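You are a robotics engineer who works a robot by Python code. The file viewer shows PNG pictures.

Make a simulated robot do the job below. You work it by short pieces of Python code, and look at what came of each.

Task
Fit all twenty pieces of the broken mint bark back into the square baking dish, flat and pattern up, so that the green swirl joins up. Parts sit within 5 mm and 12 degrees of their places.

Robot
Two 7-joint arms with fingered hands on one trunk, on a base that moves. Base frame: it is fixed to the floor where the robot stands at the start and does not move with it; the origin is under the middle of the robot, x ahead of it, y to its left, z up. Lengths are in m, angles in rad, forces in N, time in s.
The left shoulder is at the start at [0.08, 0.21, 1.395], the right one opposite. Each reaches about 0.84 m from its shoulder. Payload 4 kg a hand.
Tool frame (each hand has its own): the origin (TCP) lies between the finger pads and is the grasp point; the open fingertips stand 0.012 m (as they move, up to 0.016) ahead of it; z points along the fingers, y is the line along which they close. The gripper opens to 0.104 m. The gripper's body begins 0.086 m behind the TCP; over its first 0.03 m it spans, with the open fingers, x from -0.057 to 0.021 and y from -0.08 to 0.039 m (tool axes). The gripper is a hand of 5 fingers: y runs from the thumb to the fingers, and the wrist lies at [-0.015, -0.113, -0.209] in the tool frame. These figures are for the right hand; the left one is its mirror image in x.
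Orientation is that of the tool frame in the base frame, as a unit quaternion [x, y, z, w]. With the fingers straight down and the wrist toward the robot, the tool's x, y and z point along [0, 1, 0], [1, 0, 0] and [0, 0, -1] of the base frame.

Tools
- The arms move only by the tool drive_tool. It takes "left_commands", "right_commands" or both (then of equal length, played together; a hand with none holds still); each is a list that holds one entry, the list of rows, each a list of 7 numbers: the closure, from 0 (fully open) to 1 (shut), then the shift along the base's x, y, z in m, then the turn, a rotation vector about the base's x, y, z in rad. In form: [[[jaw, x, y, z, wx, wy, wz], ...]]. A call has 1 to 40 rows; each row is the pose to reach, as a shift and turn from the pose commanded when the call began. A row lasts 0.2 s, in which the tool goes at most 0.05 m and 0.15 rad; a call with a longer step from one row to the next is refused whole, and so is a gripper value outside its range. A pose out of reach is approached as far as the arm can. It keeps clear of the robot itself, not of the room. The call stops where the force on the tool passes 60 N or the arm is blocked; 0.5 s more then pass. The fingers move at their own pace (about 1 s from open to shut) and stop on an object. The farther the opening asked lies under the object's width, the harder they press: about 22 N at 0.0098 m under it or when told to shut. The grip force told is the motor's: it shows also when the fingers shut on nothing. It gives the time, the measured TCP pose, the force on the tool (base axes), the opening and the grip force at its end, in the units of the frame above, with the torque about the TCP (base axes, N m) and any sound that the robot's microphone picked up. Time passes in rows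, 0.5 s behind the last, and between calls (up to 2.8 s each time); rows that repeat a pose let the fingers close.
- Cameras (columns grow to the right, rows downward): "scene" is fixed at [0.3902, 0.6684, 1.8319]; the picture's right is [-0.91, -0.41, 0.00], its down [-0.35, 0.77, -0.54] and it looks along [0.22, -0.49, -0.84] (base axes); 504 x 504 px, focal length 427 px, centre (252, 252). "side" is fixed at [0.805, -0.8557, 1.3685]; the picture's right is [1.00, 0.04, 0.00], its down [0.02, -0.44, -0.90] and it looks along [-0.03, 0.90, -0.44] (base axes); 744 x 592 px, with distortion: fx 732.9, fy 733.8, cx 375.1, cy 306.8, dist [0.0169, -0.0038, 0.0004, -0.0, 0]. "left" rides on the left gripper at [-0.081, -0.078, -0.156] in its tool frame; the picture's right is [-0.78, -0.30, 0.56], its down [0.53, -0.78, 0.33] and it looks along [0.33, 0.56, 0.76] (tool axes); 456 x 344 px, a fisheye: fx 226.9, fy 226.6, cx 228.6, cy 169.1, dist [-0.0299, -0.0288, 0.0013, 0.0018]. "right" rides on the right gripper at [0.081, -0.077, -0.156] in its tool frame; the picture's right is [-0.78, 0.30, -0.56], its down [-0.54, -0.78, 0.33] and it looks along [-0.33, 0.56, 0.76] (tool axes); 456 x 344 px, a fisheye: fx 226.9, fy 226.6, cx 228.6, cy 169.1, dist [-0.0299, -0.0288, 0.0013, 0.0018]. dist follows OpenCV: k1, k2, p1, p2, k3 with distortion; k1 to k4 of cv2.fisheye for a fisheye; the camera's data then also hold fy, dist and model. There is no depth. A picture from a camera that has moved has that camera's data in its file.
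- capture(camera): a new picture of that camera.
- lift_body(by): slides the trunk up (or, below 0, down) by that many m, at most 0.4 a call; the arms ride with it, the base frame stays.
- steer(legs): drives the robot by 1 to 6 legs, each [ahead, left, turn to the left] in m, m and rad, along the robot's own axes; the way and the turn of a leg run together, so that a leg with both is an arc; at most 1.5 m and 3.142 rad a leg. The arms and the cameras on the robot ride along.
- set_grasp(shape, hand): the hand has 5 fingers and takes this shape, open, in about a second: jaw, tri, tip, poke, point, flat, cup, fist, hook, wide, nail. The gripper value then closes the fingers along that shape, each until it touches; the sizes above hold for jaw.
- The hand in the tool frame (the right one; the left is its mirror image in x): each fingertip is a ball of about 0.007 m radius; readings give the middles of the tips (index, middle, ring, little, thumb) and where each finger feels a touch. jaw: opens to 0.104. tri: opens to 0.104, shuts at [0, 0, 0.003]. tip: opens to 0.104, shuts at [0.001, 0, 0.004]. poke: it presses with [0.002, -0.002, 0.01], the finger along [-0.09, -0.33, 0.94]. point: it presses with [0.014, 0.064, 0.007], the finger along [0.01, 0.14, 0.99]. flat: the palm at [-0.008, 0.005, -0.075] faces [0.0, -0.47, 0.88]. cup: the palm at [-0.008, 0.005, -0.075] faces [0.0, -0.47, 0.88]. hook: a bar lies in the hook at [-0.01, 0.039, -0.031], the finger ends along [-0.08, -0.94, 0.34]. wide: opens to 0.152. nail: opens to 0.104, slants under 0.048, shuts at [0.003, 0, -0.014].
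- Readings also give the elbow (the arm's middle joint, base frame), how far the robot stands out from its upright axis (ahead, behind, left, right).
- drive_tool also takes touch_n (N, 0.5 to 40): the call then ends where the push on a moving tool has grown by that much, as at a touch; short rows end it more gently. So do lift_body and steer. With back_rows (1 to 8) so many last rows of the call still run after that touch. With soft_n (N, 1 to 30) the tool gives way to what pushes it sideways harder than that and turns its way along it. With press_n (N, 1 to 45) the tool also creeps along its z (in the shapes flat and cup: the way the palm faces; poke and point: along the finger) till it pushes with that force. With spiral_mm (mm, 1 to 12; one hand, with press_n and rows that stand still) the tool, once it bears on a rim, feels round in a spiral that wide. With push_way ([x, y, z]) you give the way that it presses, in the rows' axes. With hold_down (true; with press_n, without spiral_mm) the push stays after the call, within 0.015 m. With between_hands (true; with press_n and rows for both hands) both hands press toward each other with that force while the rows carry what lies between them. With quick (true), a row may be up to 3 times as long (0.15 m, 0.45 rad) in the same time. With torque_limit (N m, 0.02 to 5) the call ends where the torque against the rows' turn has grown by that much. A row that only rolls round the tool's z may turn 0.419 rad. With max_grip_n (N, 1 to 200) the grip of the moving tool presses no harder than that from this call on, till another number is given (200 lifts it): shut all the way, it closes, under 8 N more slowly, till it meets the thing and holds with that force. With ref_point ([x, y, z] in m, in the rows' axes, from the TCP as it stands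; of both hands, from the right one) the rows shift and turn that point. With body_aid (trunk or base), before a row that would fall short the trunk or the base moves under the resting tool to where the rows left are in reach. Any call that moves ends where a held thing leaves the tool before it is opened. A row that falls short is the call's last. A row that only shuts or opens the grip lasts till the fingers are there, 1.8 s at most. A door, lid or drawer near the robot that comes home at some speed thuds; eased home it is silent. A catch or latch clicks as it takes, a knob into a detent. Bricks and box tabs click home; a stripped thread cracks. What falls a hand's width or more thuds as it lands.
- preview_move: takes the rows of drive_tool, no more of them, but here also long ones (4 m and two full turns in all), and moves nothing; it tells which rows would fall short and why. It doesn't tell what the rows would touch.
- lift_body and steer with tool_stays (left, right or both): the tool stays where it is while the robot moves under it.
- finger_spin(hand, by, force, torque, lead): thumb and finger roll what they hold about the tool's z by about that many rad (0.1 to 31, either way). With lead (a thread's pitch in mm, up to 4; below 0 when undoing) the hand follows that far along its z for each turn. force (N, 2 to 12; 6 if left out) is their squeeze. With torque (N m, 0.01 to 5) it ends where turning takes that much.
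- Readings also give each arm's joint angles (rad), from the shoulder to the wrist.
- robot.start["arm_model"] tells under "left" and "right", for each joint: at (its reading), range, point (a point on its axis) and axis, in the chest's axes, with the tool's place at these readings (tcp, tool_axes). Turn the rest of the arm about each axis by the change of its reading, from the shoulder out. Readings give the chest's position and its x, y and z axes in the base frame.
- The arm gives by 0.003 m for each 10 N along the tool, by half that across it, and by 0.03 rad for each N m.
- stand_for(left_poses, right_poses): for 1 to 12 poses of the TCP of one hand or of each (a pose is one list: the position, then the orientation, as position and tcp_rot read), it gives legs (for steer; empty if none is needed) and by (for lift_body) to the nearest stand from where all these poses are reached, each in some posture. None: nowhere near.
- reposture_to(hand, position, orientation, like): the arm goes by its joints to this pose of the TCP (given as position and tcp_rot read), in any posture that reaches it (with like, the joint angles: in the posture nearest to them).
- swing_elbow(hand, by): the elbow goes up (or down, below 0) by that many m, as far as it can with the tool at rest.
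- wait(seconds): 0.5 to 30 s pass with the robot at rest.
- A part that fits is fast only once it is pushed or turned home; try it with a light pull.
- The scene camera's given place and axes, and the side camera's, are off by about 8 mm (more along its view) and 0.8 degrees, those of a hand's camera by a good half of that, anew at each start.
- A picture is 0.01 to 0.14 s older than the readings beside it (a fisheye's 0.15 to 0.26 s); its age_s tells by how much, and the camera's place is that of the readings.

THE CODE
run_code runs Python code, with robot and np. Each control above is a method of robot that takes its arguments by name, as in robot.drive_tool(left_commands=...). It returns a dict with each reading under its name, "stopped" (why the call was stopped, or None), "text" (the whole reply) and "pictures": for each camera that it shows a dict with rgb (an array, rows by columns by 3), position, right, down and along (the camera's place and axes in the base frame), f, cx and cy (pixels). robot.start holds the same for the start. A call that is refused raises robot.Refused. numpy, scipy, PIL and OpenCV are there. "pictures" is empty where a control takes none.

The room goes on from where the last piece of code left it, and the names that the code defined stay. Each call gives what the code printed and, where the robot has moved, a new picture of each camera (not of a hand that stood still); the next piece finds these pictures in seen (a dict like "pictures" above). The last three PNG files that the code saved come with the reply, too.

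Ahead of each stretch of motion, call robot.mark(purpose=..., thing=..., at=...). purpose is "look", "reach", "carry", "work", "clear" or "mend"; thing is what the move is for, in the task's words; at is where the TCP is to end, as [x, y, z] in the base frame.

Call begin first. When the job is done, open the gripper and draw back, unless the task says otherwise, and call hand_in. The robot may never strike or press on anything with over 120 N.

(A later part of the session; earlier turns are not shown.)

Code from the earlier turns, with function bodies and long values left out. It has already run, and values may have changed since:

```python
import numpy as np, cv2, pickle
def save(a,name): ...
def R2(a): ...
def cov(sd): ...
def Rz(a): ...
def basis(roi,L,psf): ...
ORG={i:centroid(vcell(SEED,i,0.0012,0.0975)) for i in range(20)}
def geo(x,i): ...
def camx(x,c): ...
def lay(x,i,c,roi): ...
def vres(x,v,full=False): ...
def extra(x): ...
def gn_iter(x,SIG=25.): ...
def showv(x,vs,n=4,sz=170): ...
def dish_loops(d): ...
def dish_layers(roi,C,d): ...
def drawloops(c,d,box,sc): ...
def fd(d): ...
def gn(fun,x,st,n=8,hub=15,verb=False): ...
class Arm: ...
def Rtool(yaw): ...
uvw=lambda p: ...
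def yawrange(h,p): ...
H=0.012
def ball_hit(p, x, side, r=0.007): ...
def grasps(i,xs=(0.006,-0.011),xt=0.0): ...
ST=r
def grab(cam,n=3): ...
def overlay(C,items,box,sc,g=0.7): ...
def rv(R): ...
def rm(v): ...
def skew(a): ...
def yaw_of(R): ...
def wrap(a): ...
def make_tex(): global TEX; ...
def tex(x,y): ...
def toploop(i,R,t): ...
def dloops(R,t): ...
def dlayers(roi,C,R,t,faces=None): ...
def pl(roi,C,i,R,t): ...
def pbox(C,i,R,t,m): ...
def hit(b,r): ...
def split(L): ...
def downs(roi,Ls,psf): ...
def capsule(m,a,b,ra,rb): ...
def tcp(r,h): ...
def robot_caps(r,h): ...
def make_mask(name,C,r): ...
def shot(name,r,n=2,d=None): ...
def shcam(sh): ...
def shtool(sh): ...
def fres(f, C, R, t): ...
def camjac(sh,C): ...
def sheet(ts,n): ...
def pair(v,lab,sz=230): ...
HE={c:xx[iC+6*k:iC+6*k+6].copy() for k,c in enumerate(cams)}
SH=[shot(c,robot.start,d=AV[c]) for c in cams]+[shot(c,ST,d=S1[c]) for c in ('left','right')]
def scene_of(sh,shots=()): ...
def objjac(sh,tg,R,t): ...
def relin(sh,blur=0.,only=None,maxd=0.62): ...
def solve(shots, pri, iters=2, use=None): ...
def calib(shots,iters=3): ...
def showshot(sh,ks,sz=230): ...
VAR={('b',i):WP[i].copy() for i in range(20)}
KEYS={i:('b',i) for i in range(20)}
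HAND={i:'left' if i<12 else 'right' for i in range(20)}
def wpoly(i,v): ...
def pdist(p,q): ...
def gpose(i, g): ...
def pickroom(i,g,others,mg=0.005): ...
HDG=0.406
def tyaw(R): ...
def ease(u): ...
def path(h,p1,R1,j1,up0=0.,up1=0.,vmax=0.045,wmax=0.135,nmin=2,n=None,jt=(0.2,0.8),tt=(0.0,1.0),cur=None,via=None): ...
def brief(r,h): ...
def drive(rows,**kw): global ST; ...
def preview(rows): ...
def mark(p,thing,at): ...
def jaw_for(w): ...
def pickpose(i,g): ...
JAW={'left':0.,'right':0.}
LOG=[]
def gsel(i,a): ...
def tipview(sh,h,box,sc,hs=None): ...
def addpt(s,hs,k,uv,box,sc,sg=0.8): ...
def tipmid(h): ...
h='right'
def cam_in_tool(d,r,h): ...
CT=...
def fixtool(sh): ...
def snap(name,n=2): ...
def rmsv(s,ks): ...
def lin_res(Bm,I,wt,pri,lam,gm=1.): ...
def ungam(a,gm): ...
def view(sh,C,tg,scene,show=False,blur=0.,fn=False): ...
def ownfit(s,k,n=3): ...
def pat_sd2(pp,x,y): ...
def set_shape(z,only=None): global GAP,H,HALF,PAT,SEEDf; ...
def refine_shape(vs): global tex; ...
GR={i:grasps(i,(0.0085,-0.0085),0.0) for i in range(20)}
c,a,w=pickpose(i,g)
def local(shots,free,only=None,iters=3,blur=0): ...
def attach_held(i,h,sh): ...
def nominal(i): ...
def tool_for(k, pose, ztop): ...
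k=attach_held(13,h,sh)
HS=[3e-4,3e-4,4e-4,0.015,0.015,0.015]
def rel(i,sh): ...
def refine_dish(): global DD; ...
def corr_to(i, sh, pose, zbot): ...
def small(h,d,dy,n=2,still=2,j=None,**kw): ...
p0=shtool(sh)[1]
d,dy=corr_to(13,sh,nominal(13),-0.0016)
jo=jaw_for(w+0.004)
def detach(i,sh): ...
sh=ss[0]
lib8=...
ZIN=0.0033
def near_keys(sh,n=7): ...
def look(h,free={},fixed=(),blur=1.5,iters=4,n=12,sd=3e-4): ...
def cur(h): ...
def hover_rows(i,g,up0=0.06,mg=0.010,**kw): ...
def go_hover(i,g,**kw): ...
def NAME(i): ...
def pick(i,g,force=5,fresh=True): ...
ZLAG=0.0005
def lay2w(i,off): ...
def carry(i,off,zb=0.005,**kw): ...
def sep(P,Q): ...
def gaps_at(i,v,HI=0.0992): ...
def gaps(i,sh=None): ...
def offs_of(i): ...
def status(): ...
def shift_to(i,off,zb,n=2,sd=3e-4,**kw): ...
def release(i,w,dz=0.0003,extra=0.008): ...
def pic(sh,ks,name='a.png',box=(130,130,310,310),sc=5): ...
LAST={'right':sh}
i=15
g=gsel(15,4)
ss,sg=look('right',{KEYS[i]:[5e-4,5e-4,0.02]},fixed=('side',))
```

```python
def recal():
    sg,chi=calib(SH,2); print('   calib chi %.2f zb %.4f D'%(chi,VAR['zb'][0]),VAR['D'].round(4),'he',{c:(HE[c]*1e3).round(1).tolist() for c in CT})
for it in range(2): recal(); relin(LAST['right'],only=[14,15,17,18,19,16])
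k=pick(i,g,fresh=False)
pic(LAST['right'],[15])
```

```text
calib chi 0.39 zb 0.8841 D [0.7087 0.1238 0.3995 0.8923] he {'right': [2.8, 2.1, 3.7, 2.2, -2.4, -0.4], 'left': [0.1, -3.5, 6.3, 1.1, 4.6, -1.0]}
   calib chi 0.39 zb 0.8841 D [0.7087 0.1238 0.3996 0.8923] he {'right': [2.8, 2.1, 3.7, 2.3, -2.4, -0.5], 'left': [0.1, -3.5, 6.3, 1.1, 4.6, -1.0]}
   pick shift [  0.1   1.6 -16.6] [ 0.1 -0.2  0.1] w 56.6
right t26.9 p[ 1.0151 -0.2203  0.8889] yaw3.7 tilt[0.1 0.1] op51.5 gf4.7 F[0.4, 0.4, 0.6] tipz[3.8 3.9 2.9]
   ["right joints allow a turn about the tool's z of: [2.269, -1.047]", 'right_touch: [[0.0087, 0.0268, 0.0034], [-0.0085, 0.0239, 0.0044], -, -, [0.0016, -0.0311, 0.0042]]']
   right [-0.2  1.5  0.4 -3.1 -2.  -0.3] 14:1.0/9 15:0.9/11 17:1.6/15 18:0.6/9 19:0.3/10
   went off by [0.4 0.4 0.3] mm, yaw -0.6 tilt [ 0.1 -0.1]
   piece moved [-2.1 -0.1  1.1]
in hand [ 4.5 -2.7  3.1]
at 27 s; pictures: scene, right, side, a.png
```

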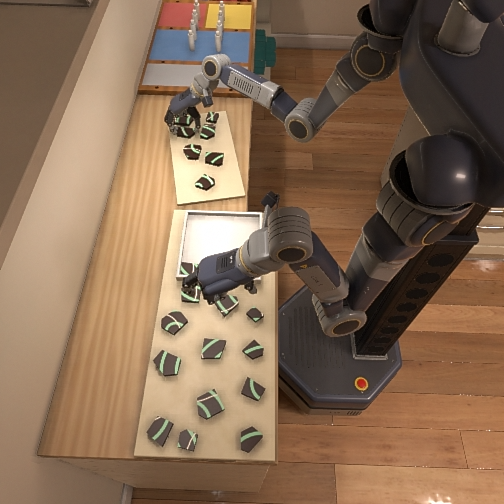

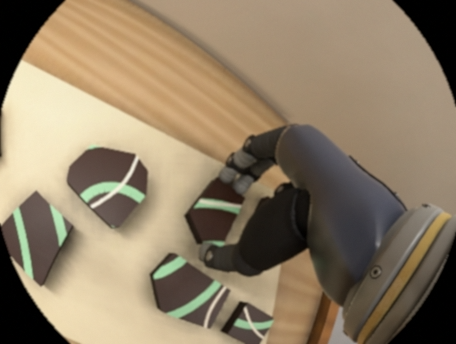

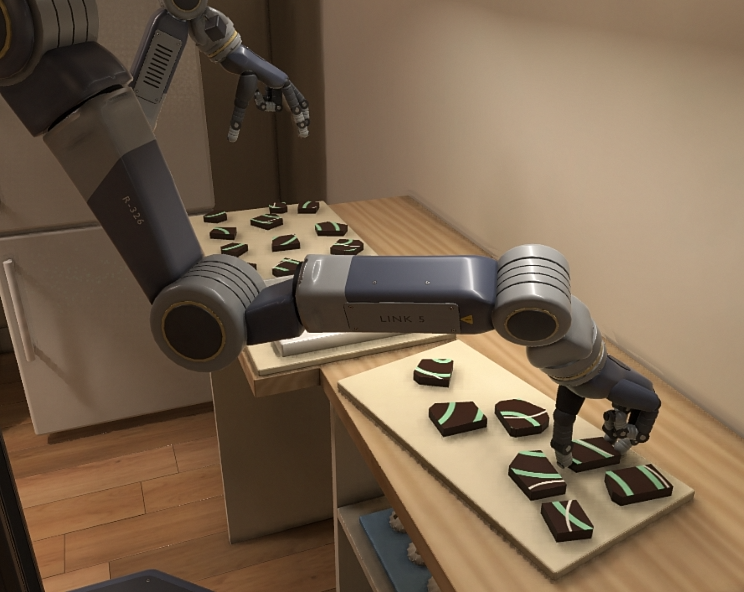

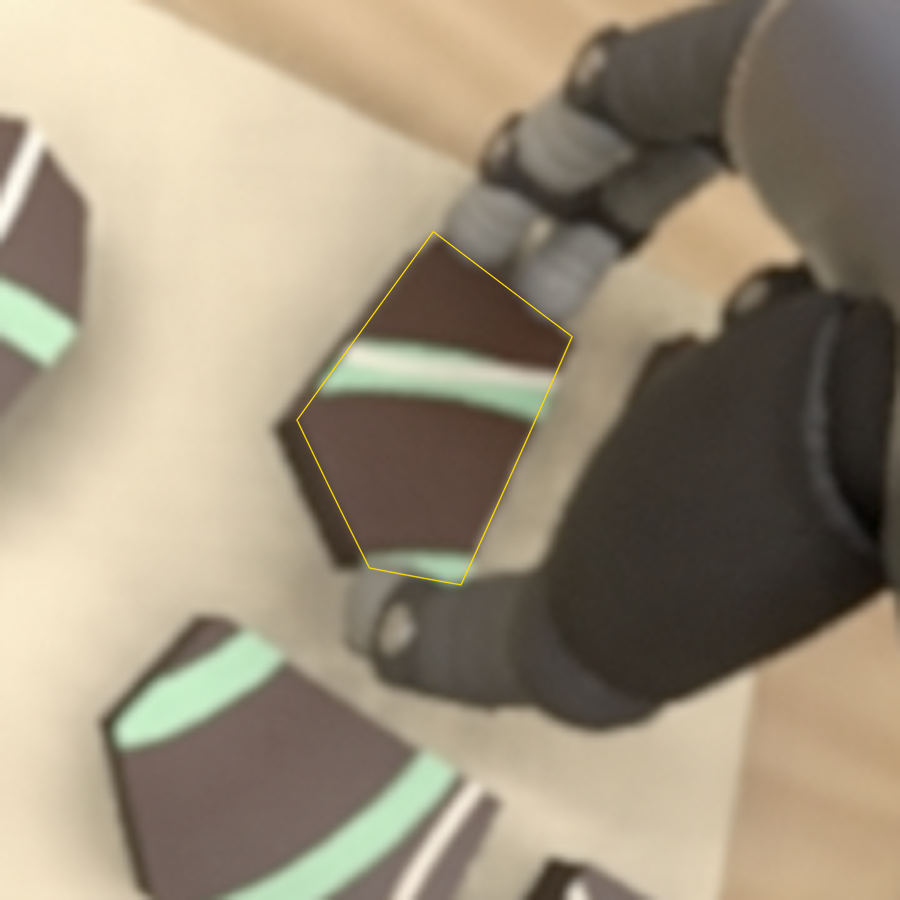

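```python
sh=carry(15,(-1.5,-3.0))
print(VAR[k].round(4)); status(); pic(sh,[13,15])
save(sheet(showshot(sh,[13,15,'D'],330),2),'b.png')
```

```text
right t30.9 p[0.7578 0.1872 0.9123] yaw4.0 tilt[0.1 0.1] op50.9 gf5.2 F[0.1, 0.5, -0.7] tipz[3.8 3.9 3. ]
   ["right joints allow a turn about the tool's z of: [1.92, -2.618]", 'right_touch: [[0.0085, 0.0267, 0.0042], [-0.008, 0.0246, 0.0037], -, -, [-0.0002, -0.0315, 0.0049]]']
   right [ 1.1  0.3  0.1 -2.3  1.4  0.3] D:0.8/16 1:1.1/9 2:0.6/9 3:1.2/8 7:0.9/6 13:0.4/7 15:0.9/8
   went off by [-0.7  1.2  0.3] mm, yaw 0.2 tilt [-0.1 -0. ]
piece 15 off (-2.7, -2.1) mm, 0.3 deg; bottom 5.0 mm over the rim; tilt [-0.2  1.3]
   gaps {13: 3.0, 'far': 3.7}
[ 0.0042 -0.0032  0.0034 -0.0047 -0.0233 -0.0005]
13(-1.0,-0.5,1.2)
at 31 s; pictures: scene, right, side, a.png, b.png
```

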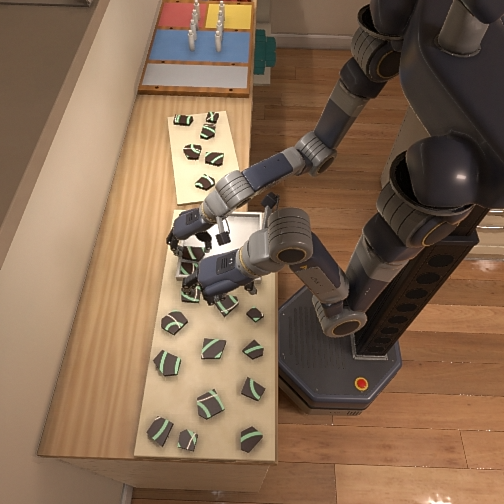

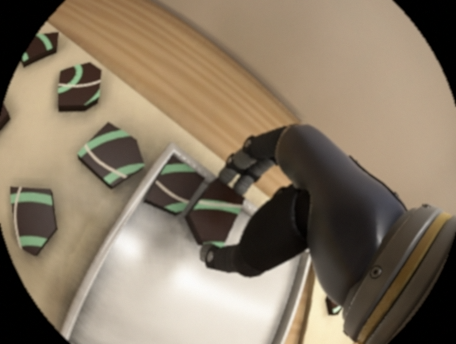

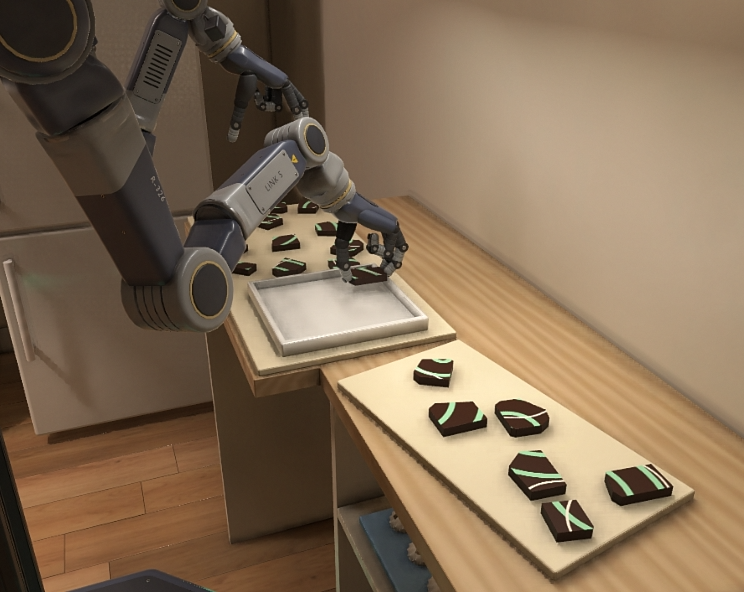

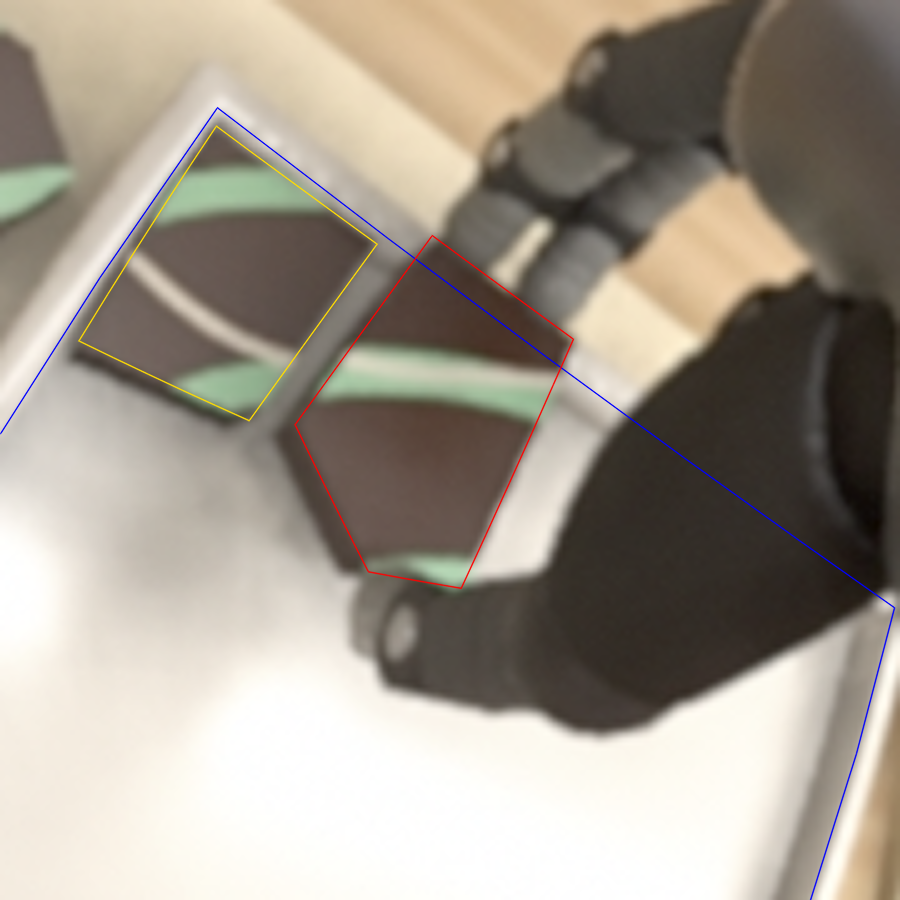

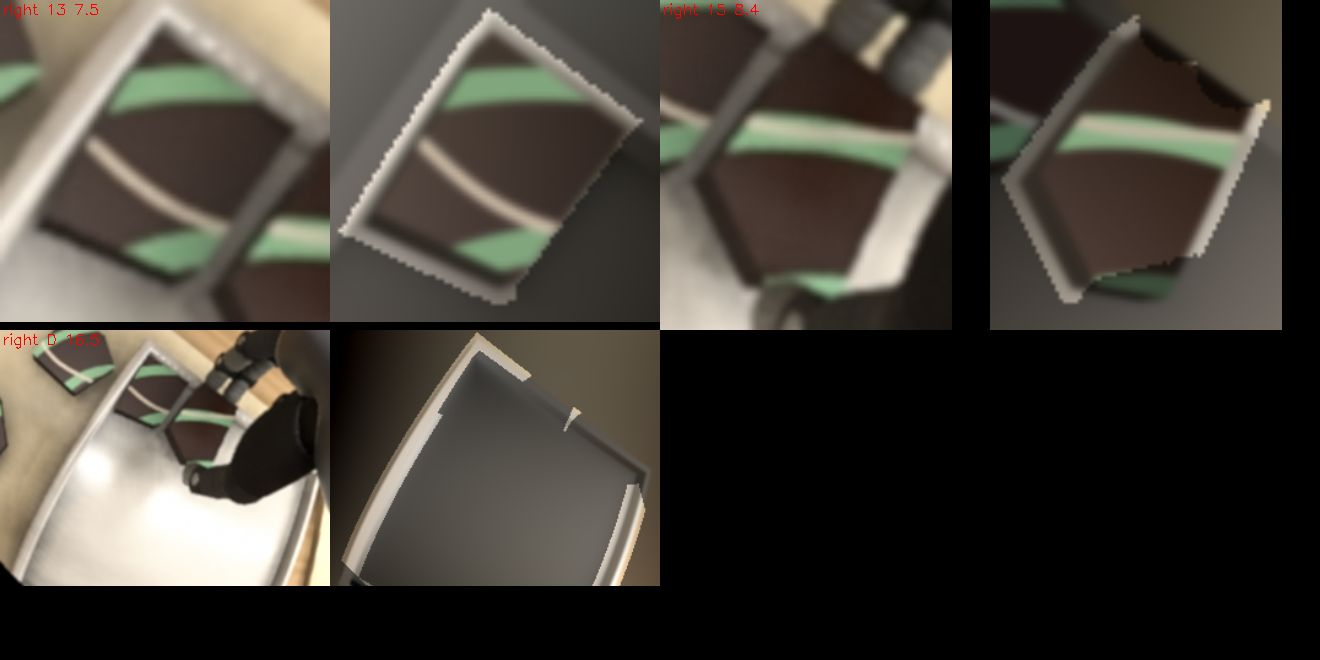

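```python
ZREL=0.0131
def seat(i,off,ins=None,zrel=None,sd=6e-4,**kw):
    h=HAND[i]; k=KEYS[i]; sh=LAST[h]; zrel=ZREL if zrel is None else zrel
    d,dy=corr_to(i,sh,lay2w(i,off),0); d[2]=VAR['D'][3]+zrel-shtool(sh)[1][2]-0.0003
    d0,dy0=corr_to(i,sh,lay2w(i,ins),0) if ins is not None else (np.zeros(3),dy)
    P_=[(d0*0.7,0.2,dy0*0.7),(d0,0.6,dy0),(d0,0.95,dy0)]
    P_+=[(d0+(d-d0)*f,1,dy0+(dy-dy0)*f) for f in ((0.15,0.65,1,1,1) if np.linalg.norm((d-d0)[:2])>3e-4 else (1,1,1))]
    r=drive({h:[[float(v) for v in (JAW[h],q[0],q[1],d[2]*fz,0,0,y)] for q,fz,y in P_]},**kw); print('   mean F',r.get(h+'_mean force'))
    ss,sg=look(h,{k:HS},blur=1.0,sd=sd); print(rel(i,ss[0]),'| tool over rim %.1f'%((shtool(ss[0])[1][2]-VAR['D'][3])*1e3),'in hand',(VAR[k][:3]*1e3).round(1)); gaps(i,ss[0]); status(); return ss[0]
sh=seat(15,(0.3,1.0)); pic(sh,[13,15])
```

```text
right t32.6 p[0.7615 0.1904 0.9066] yaw4.0 tilt[0.1 0.2] op50.9 gf4.9 F[0.7, 0.0, 0.9] tipz[3.8 3.9 2.8]
   ["right joints allow a turn about the tool's z of: [1.745, -2.443]", 'right_touch: [[0.0112, 0.0285, 0.007], [-0.0079, 0.0252, 0.0038], -, -, [0.001, -0.0312, 0.0041]]']
   mean F [0.08, -0.24, 1.46]
   right [ 0.6  0.  -0.7 -3.5  3.1  1.7] D:1.1/16 1:1.5/8 2:0.7/9 3:1.3/8 7:1.0/6 13:0.3/7 15:0.6/7
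   went off by [ 0.9 -2.3 -0.1] mm, yaw 0.3 tilt [-0.1 -0. ]
piece 15 off (1.1, -0.9) mm, -0.8 deg; bottom -2.9 mm over the rim; tilt [-0.6  1.7] | tool over rim 12.7 in hand [ 4.6 -3.3  3.8]
   gaps {13: 1.1, 'far': -0.3}
13(-0.8,-0.5,1.2)
at 33 s; pictures: scene, right, side, a.png
```

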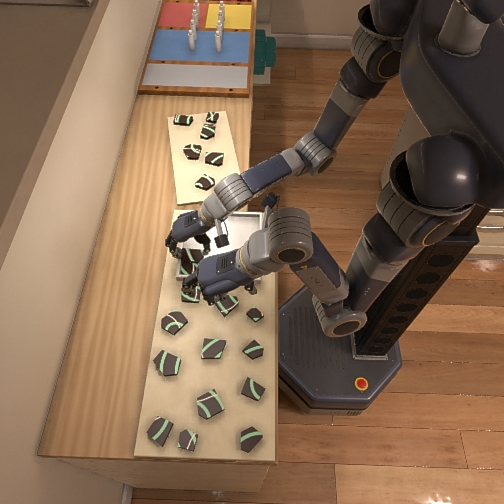

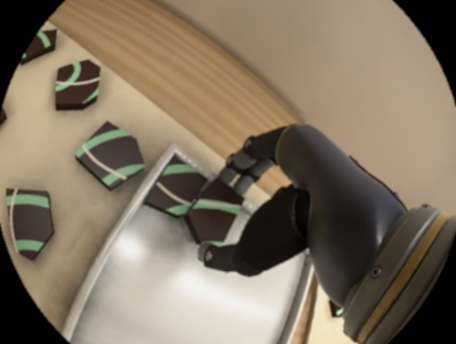

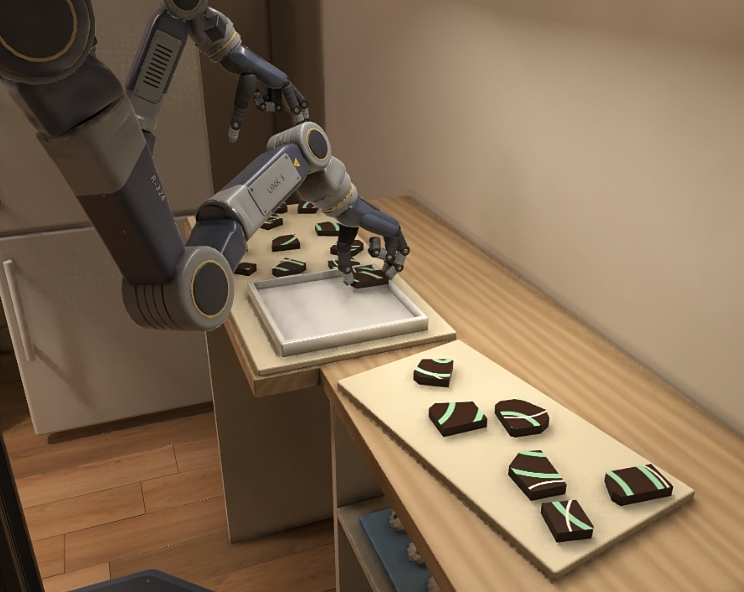

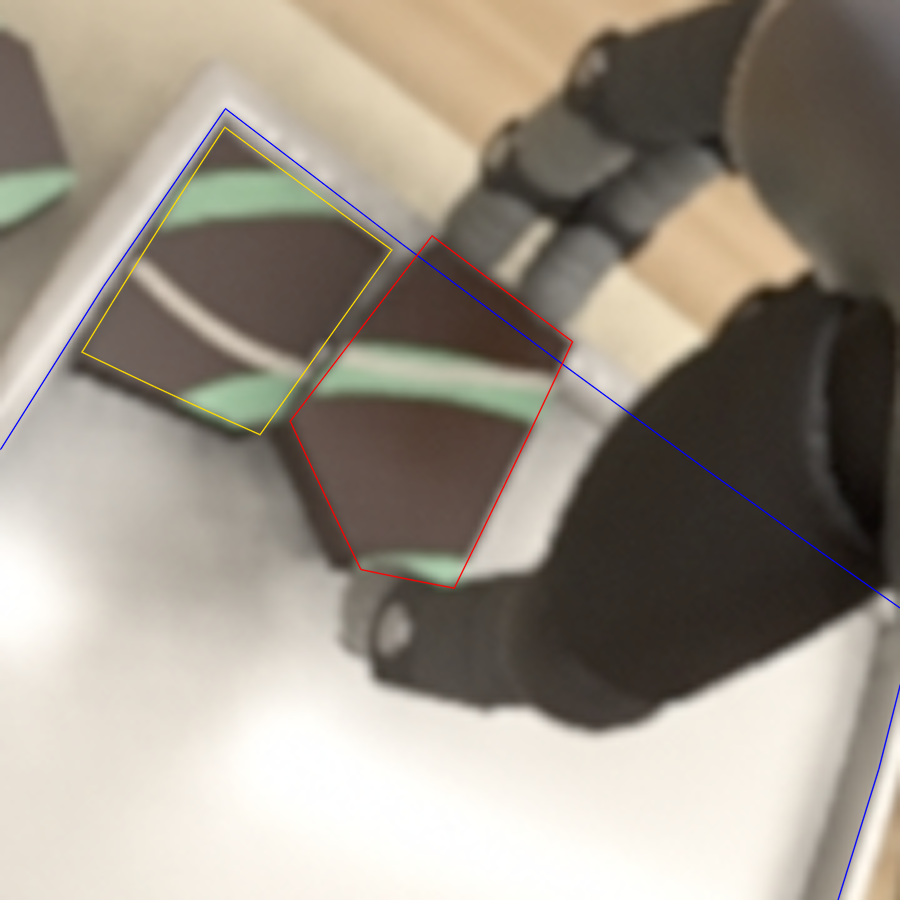

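```python
def release(i,w,off=None,dz=0.0003,extra=0.008,gain=1.0):
    h=HAND[i]; sh=LAST[h]; d=np.zeros(3); dy=0
    if off is not None: d,dy=corr_to(i,sh,lay2w(i,off),0); d*=gain; dy*=gain
    d[2]=dz; mark('clear',NAME(i),shtool(sh)[1]+d); R,t,_=scene_of(sh)[i]; Rt,pt=shtool(sh); loc=Rt.T@(t-pt); y0=yaw_of(R)-tyaw(Rt)
    detach(i,sh); VAR['d',i]+=[d[0],d[1],dy]; jo=jaw_for(w+extra); q=[float(v) for v in list(d)+[0,0,dy]]
    rows=([[1.0]+[v*0.6 for v in q],[1.0]+q,[1.0]+q] if off is not None or dz>4e-4 else [])+[[jo]+q,[jo]+q]
    drive({h:rows})
    ss,sg=look(h,{('d',i):[0.003,0.003,0.1]},iters=5,sd=6e-4); Rt,pt=shtool(ss[0]); e=VAR['d',i]-np.r_[(pt+Rt@loc)[:2],y0+tyaw(Rt)]
    print('   settled by (tool x,y)',(Rt[:2,:2].T@e[:2]*1e3).round(1),'%.1f deg'%np.degrees(wrap(e[2]))); status(); gaps(i)
    return ss[0]
sh=release(15,gpose(15,g)[2],off=(0.2,0.9,0),dz=0.0008); pic(sh,[13,15])
```

```text
right t34.7 p[0.7605 0.1929 0.9066] yaw4.6 tilt[0.1 0.1] op64.4 gf0.0 F[-0.7, -0.7, 0.4] tipz[4.2 3.6 3. ]
   ["right joints allow a turn about the tool's z of: [1.745, -2.443]"]
   right [ 2.  -1.4 -0.4 -1.5  0.9  2.2] D:0.6/14 1:1.5/9 2:0.7/8 3:1.5/8 7:0.8/6 13:0.6/7 15:0.6/7
   went off by [ 0.6  0.7 -0.7] mm, yaw -0.4 tilt [-0.  0.]
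   settled by (tool x,y) [-0.5 -0.8] -0.9 deg
13(-0.8,0.2,0.5)  15(0.0,1.0,-1.2)
   gaps {13: -0.1, 'far': 0.8}
at 35 s; pictures: scene, right, side, a.png
```

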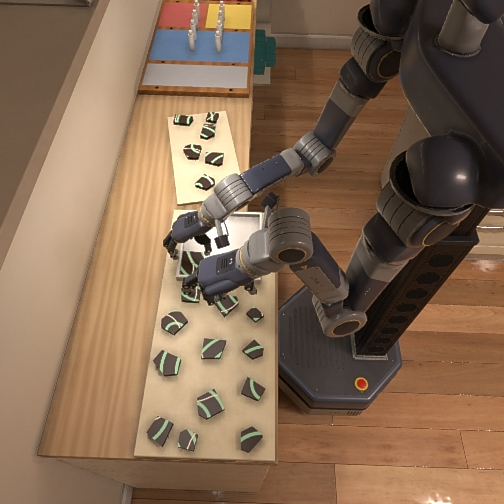

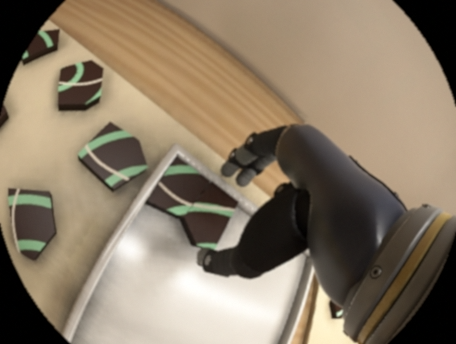

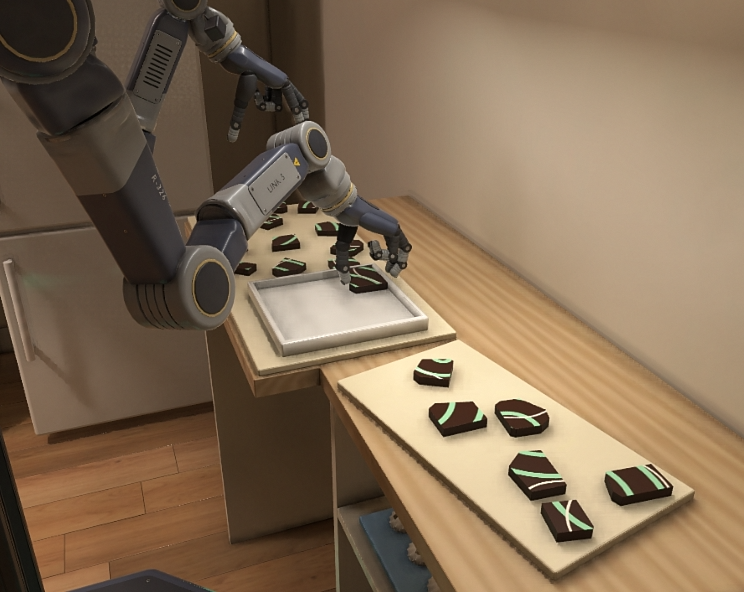

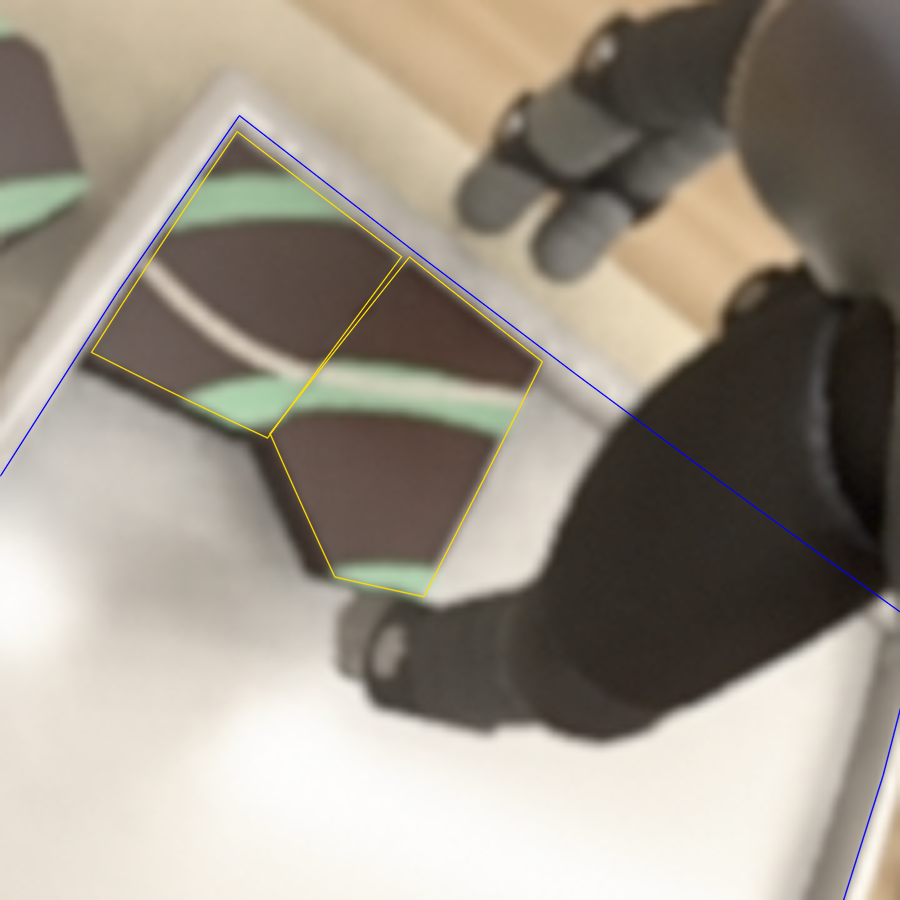

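```python
src=open('lib8.py').read()
src=src.replace("            print('   went off by'","            ERR[h].append(ERR[h][-1]+e)\n            if LOG[-1][2]['stopped']: ERR[h]=[np.zeros(3)]\n            print('   cum',(np.r_[R2(HDG).T@drift(h)[:2],drift(h)[2]]*-1e3).round(1),'went off by'")
src=src.replace("d=p-p0+[0,0,-ZLAG]","d=p-p0+[0,0,-ZLAG]-0.7*drift(h)").replace("Rg@np.array([0,-0.0008,0])","Rg@np.array([0,-0.0016,0])").replace("ZLAG=0.0005","ZLAG=0.0002")
src=src[:src.index('def release(')]+src[src.index('def pic('):]+"\ndef drift(h): return np.mean(ERR[h][-12:],0)-ERR[h][-1]\n"
open('lib8.py','w').write(src); exec(src)
ERR={'left':[np.zeros(3)],'right':[np.r_[R2(HDG)@np.array(e[:2]),e[2]]*1e-3 for e in ((0,0,0),(-.5,-1.1,.2),(-.1,-.7,.5),(-.8,.5,.8),(.1,-1.8,.7),(.7,-1.1,0))]}
ZREL=0.0136
def seat(i,off,ins=None,zrel=None,sd=6e-4,kd=0.8,**kw):
    h=HAND[i]; k=KEYS[i]; sh=LAST[h]; zrel=ZREL if zrel is None else zrel; dr=kd*drift(h)
    d,dy=corr_to(i,sh,lay2w(i,off),0); d[2]=VAR['D'][3]+zrel-shtool(sh)[1][2]; d-=dr
    d0,dy0=corr_to(i,sh,lay2w(i,ins),0) if ins is not None else (np.zeros(3),dy)
    d0=d0-dr
    P_=[(d0*0.7,0.2,dy0*0.7),(d0,0.6,dy0),(d0,0.95,dy0)]
    P_+=[(d0+(d-d0)*f,1,dy0+(dy-dy0)*f) for f in ((0.15,0.65,1,1,1) if np.linalg.norm((d-d0)[:2])>3e-4 else (1,1,1))]
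    r=drive({h:[[float(v) for v in (JAW[h],q[0],q[1],d[2]*fz,0,0,y)] for q,fz,y in P_]},**kw); print('   mean F',r.get(h+'_mean force'))
    ss,sg=look(h,{k:HS},blur=1.0,sd=sd); print(rel(i,ss[0]),'| tool over rim %.1f'%((shtool(ss[0])[1][2]-VAR['D'][3])*1e3),'in hand',(VAR[k][:3]*1e3).round(1)); gaps(i,ss[0]); status(); return ss[0]
i=16; g=gsel(16,356); print(np.round(g,3),pickroom(i,g,[j for j in range(20) if KEYS[j][0]=='b']))
if go_hover(i,g):
    k=pick(i,g); pic(LAST['right'],[16],'b.png')
    if all(ST['right_touch'][q] for q in (0,1,4)) and 0.0015<VAR[k][2]<0.0052:
        sh=carry(i,(-1.2,-1.8)); pic(sh,[13,15,16])
```

```text
[ 2.7380e+00  3.5600e+02  0.0000e+00  5.8000e-02 -4.0000e+00 -1.4485e+01
  8.0000e-03  1.0000e+00  3.0000e+00] (0.02529201655785393, 18)
right t39.0 p[ 1.0477 -0.265   0.9062] yaw-8.6 tilt[-0.4  0.2] op65.1 gf0.2 F[0.0, 0.8, 1.0] tipz[4.1 3.7 3. ]
   ["right joints allow a turn about the tool's z of: [1.92, -0.873]"]
   right [ 0.4 -0.9  0.7  0.7  0.2 -0. ] 14:0.5/10 16:0.4/8 18:0.6/8 19:0.3/8
   cum [ 0.3 -0.6  1.1] went off by [-0.5 -0.3  1.6] mm, yaw 0.3 tilt [-0.3  0.4]
   pick shift [  0.5   0.3 -16.8] [-0.2 -0.3 -0.5] w 58.6
right t41.0 p[ 1.0472 -0.265   0.8872] yaw-9.0 tilt[0.3 0. ] op54.4 gf5.1 F[-0.3, 0.1, 0.7] tipz[4.1 3.7 2.8]
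   ["right joints allow a turn about the tool's z of: [1.745, -0.873]", 'right_touch: [[0.0089, 0.0293, 0.0034], [-0.0089, 0.0301, 0.0038], -, -, [-0.0009, -0.0284, 0.0042]]']
   right [ 0.8  0.8 -0.7 -0.3 -1.4 -0.3] 14:0.7/11 16:0.5/8 18:0.5/9 19:0.2/9
   cum [-0.4  0.3 -0.5] went off by [-0.7  0.9 -1.7] mm, yaw -0.0 tilt [ 0.3 -0.1]
   piece moved [-0.5 -0.8  0.6]
in hand [-1.1 -2.5  2.2]
right t45.1 p[0.7696 0.1581 0.9141] yaw-5.2 tilt[-0.2  0.1] op54.0 gf5.3 F[-1.0, 0.3, -0.5] tipz[3.9 3.7 2.8]
   ["right joints allow a turn about the tool's z of: [2.094, -2.967]", 'right_touch: [[0.0078, 0.0272, 0.0039], [-0.0099, 0.0297, 0.0039], -, -, [-0.0005, -0.0295, 0.0042]]']
   right [ 2.7  0.7 -0.2 -2.7 -0.7  0.7] D:1.2/15 2:0.5/8 3:1.4/9 7:1.2/5 13:0.6/6 15:0.3/7 16:0.8/10
   cum [-0.7  1.   0.4] went off by [-0.4  0.8  1. ] mm, yaw -0.1 tilt [-0.3  0. ]
piece 16 off (-1.5, -0.8) mm, -0.7 deg; bottom 5.9 mm over the rim; tilt [-0.7 -0.9]
   gaps {15: 3.0, 'far': 2.2}
at 45 s; pictures: scene, right, side, b.png, a.png
```

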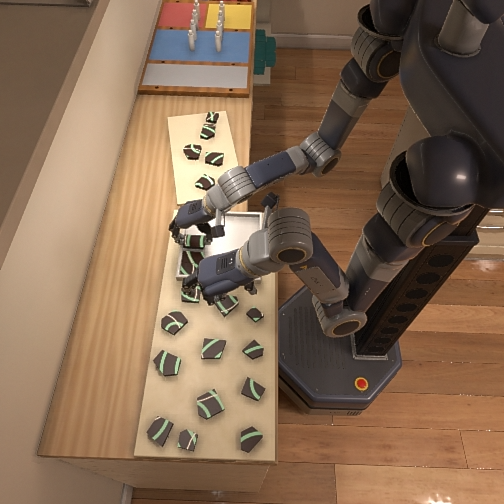

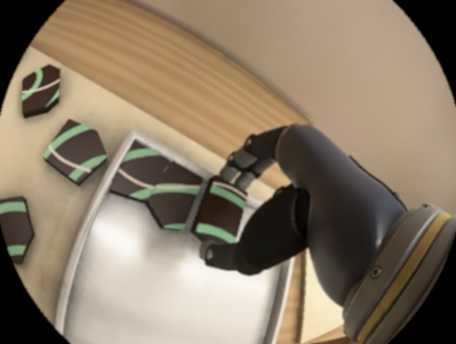

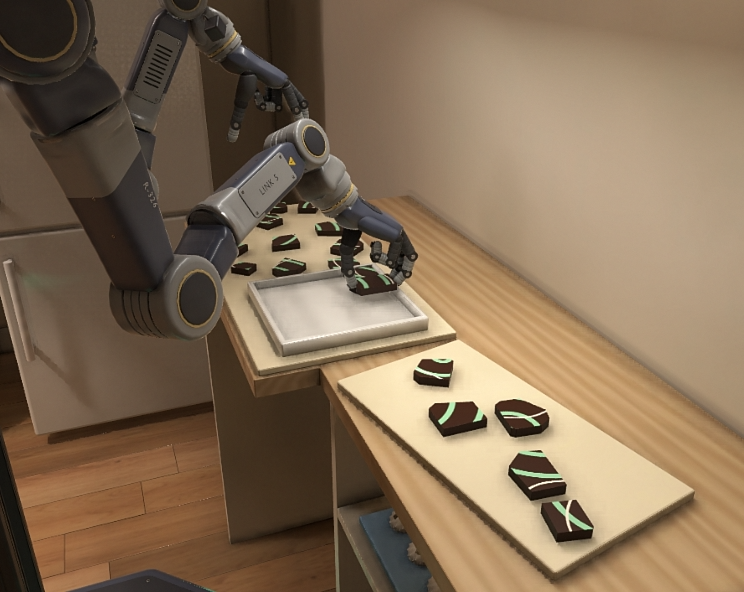

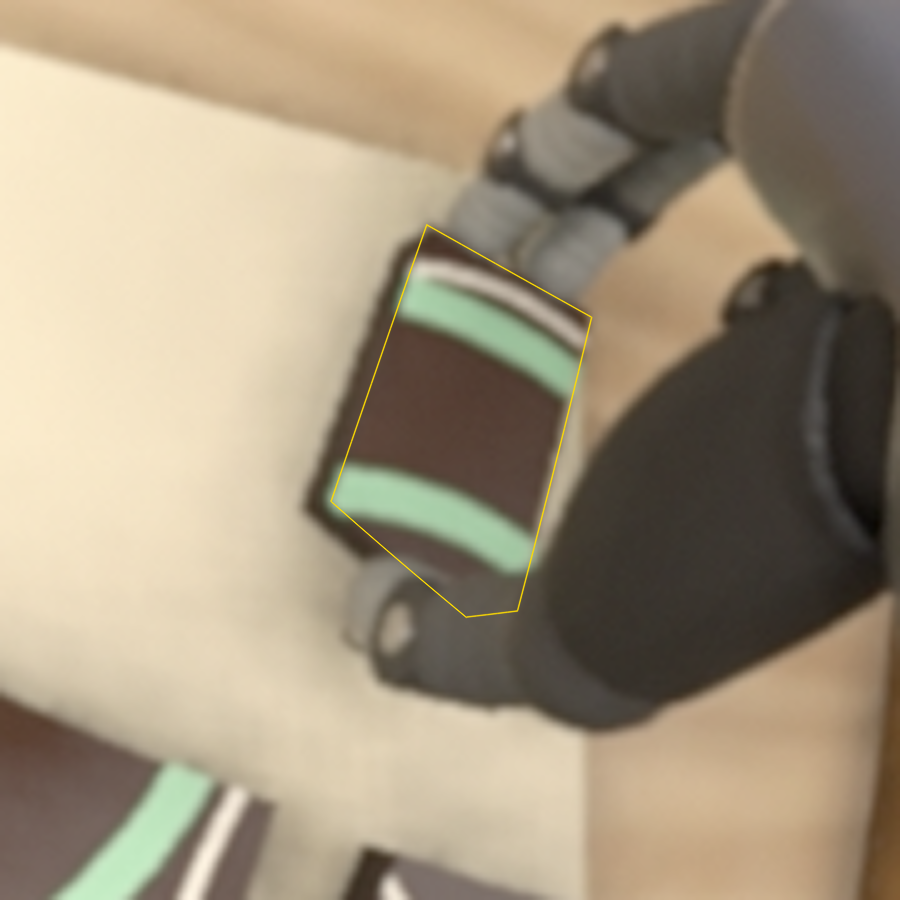

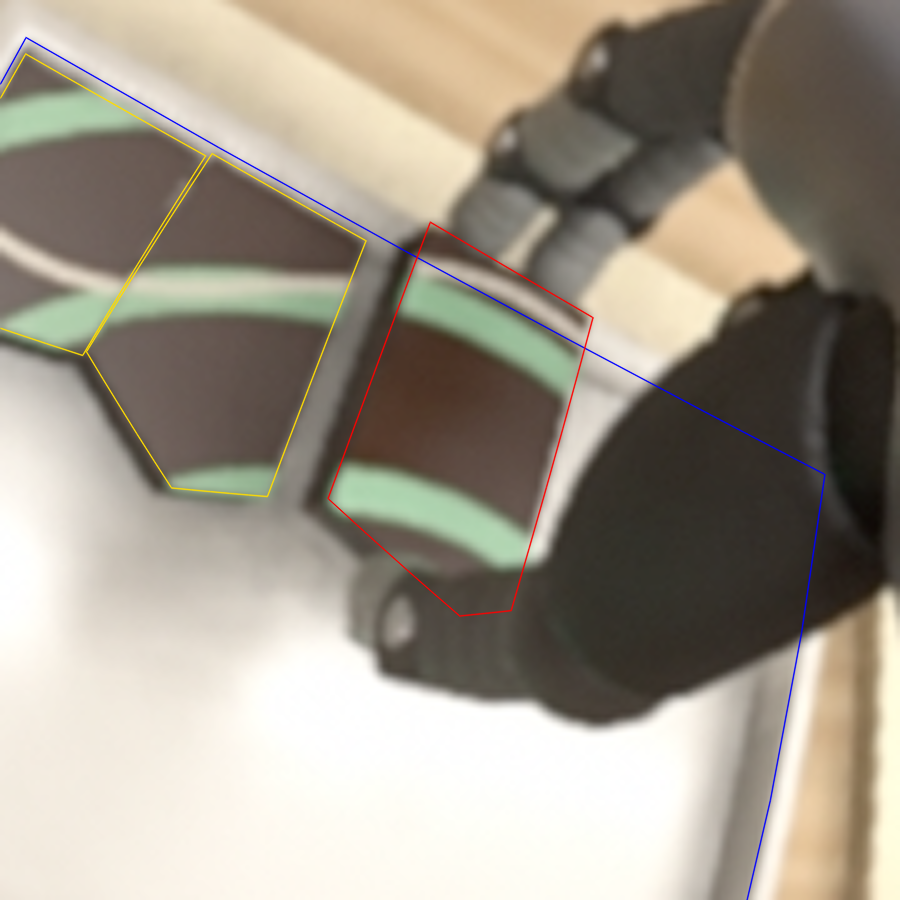

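```python
sh=seat(16,(0.3,1.6)); pic(sh,[13,15,16])
```

```text
right t46.8 p[0.7707 0.1601 0.9089] yaw-4.6 tilt[-0.3 -0.2] op54.0 gf4.9 F[-0.1, -0.1, 0.3] tipz[3.9 3.7 2.8]
   ["right joints allow a turn about the tool's z of: [1.92, -2.967]", 'right_touch: [[0.0077, 0.0277, 0.0042], [-0.0094, 0.0295, 0.0037], -, -, [-0.0007, -0.0294, 0.0042]]']
   mean F [-0.12, 0.11, -0.34]
   right [ 2.3 -1.3 -0.5 -1.6  0.6  1.1] D:0.9/14 2:0.3/9 3:1.7/10 7:1.0/5 13:0.6/7 15:0.2/6 16:0.6/8
   cum [ 0.5 -1.8 -0.9] went off by [ 1.2 -2.9 -1.4] mm, yaw -0.2 tilt [-0.3 -0. ]
piece 16 off (1.1, -0.5) mm, 0.2 deg; bottom -1.7 mm over the rim; tilt [-1.3 -1.3] | tool over rim 12.5 in hand [-0.8 -2.3  2.5]
   gaps {15: 2.0, 'far': -0.3}
13(-0.9,0.3,0.3)  15(0.1,1.0,-0.8)
at 47 s; pictures: scene, right, side, a.png
```

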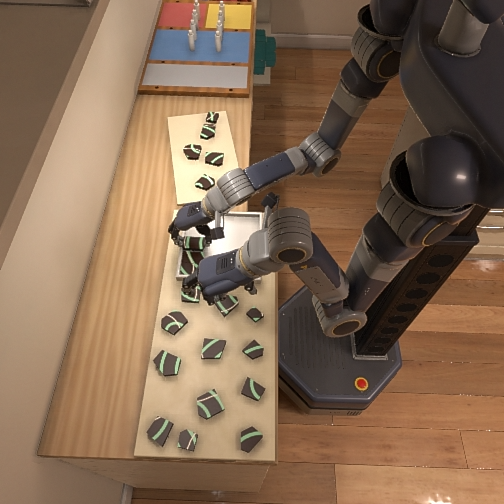

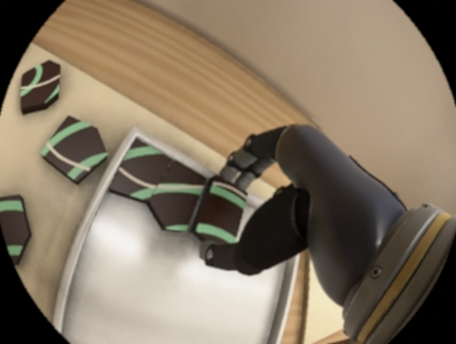

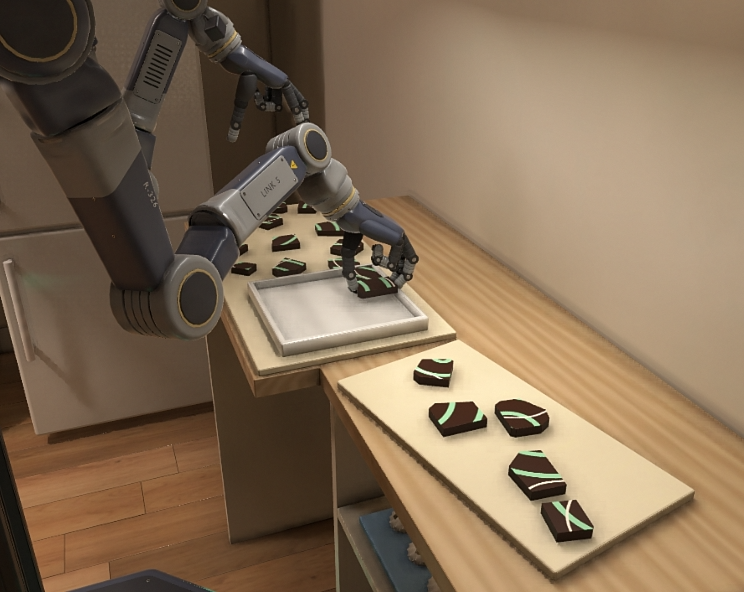

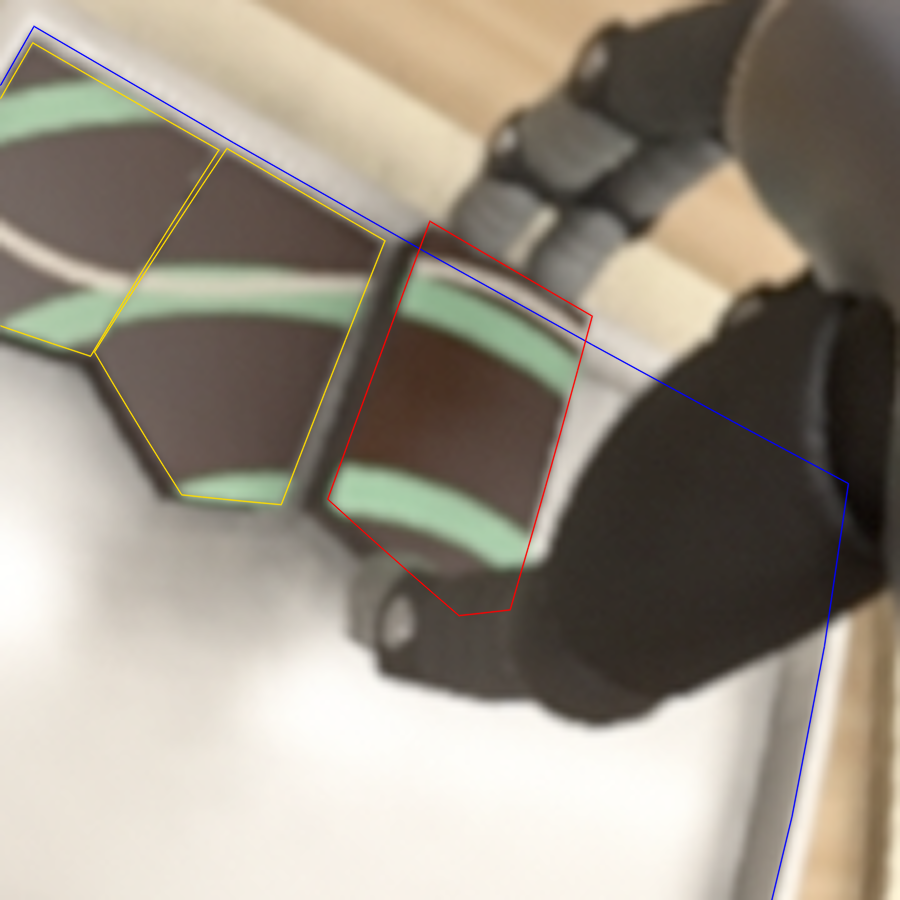

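```python
BETA=0.0032
def tang(h,p):
    sh_=np.array(ST['chest position'])[:2]+R2(HDG)@np.array([0.077,0.21 if h=='left' else -0.21]); r_=p[:2]-sh_; L=np.linalg.norm(r_)
    return np.array([-r_[1],r_[0],0])/L,L
def comp(h,d,kd=0.6):
    # command that gives the wanted small shift d, allowing for the play of the shoulder's turning joint
    t_,L=tang(h,cur(h)[1]); dr=drift(h); e=np.clip(-dr@t_,-BETA*L,BETA*L); m=d@t_
    s=m+np.clip(m/0.0006,-1,1)*BETA*L+e
    return d-m*t_+s*t_-kd*(dr-(dr@t_)*t_)
def seat(i,off,ins=None,zrel=None,sd=6e-4,**kw):
    h=HAND[i]; k=KEYS[i]; sh=LAST[h]; zrel=ZREL if zrel is None else zrel
    d,dy=corr_to(i,sh,lay2w(i,off),0); d[2]=VAR['D'][3]+zrel-shtool(sh)[1][2]; d=comp(h,d)
    d0,dy0=corr_to(i,sh,lay2w(i,ins),0) if ins is not None else (np.zeros(3),dy)
    d0=comp(h,d0) if ins is not None else d0
    P_=[(d0*0.7,0.2,dy0*0.7),(d0,0.6,dy0),(d0,0.95,dy0)]
    P_+=[(d0+(d-d0)*f,1,dy0+(dy-dy0)*f) for f in ((0.2,0.55,0.85,1,1,1) if np.linalg.norm((d-d0)[:2])>3e-4 else (1,1,1))]
    r=drive({h:[[float(v) for v in (JAW[h],q[0],q[1],d[2]*fz,0,0,y)] for q,fz,y in P_]},**kw); print('   mean F',r.get(h+'_mean force'))
    ss,sg=look(h,{k:HS},blur=1.0,sd=sd); print(rel(i,ss[0]),'| tool over rim %.1f'%((shtool(ss[0])[1][2]-VAR['D'][3])*1e3),'in hand',(VAR[k][:3]*1e3).round(1)); gaps(i,ss[0]); status(); return ss[0]
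def release(i,w,off=None,dz=0.0003,extra=0.008):
    h=HAND[i]; sh=LAST[h]; d=np.zeros(3); dy=0; dc=np.zeros(3)
    if off is not None: d,dy=corr_to(i,sh,lay2w(i,off),0); dc=comp(h,d*[1,1,0],0)
    dc[2]=dz; mark('clear',NAME(i),shtool(sh)[1]+d*[1,1,0]+[0,0,dz]); R,t,_=scene_of(sh)[i]; Rt,pt=shtool(sh); loc=Rt.T@(t-pt); y0=yaw_of(R)-tyaw(Rt)
    detach(i,sh); VAR['d',i]+=[d[0],d[1],dy]; jo=jaw_for(w+extra); q=[float(v) for v in list(dc)+[0,0,dy]]
    rows=([[1.0]+[v*0.6 for v in q],[1.0]+q,[1.0]+q] if off is not None or dz>4e-4 else [])+[[jo]+q,[jo]+q]
    drive({h:rows})
    ss,sg=look(h,{('d',i):[0.003,0.003,0.1]},iters=5,sd=6e-4); Rt,pt=shtool(ss[0]); e=VAR['d',i]-np.r_[(pt+Rt@loc)[:2],y0+tyaw(Rt)]
    print('   settled by (tool x,y)',(Rt[:2,:2].T@e[:2]*1e3).round(1),'%.1f deg'%np.degrees(wrap(e[2]))); status(); gaps(i)
    return ss[0]
sh=release(16,gpose(16,g)[2],off=(0.4,1.4,0),dz=0.0002); pic(sh,[13,15,16])
```

```text
right t48.7 p[0.7682 0.1619 0.9074] yaw-4.6 tilt[-0.3 -0.2] op67.2 gf0.0 F[-0.4, 0.4, 0.4] tipz[4.2 4.  3.5]
   ["right joints allow a turn about the tool's z of: [1.92, -2.967]"]
   right [ 1.2 -1.1 -0.2 -2.3  0.3  2.9] D:1.6/14 2:0.2/8 3:1.3/7 7:1.7/5 13:0.5/5 15:0.2/6 16:0.5/9
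   cum [ 0.5 -1.1 -0.3] went off by [-0.   0.5  0.5] mm, yaw 0.2 tilt [-0.3 -0. ]
   settled by (tool x,y) [-0.7 -0. ] -1.1 deg
13(-0.8,0.4,0.4)  15(0.3,1.0,-0.7)  16(0.3,1.2,-0.9)
   gaps {15: 1.0, 'far': 0.6}
at 49 s; pictures: scene, right, side, a.png
```

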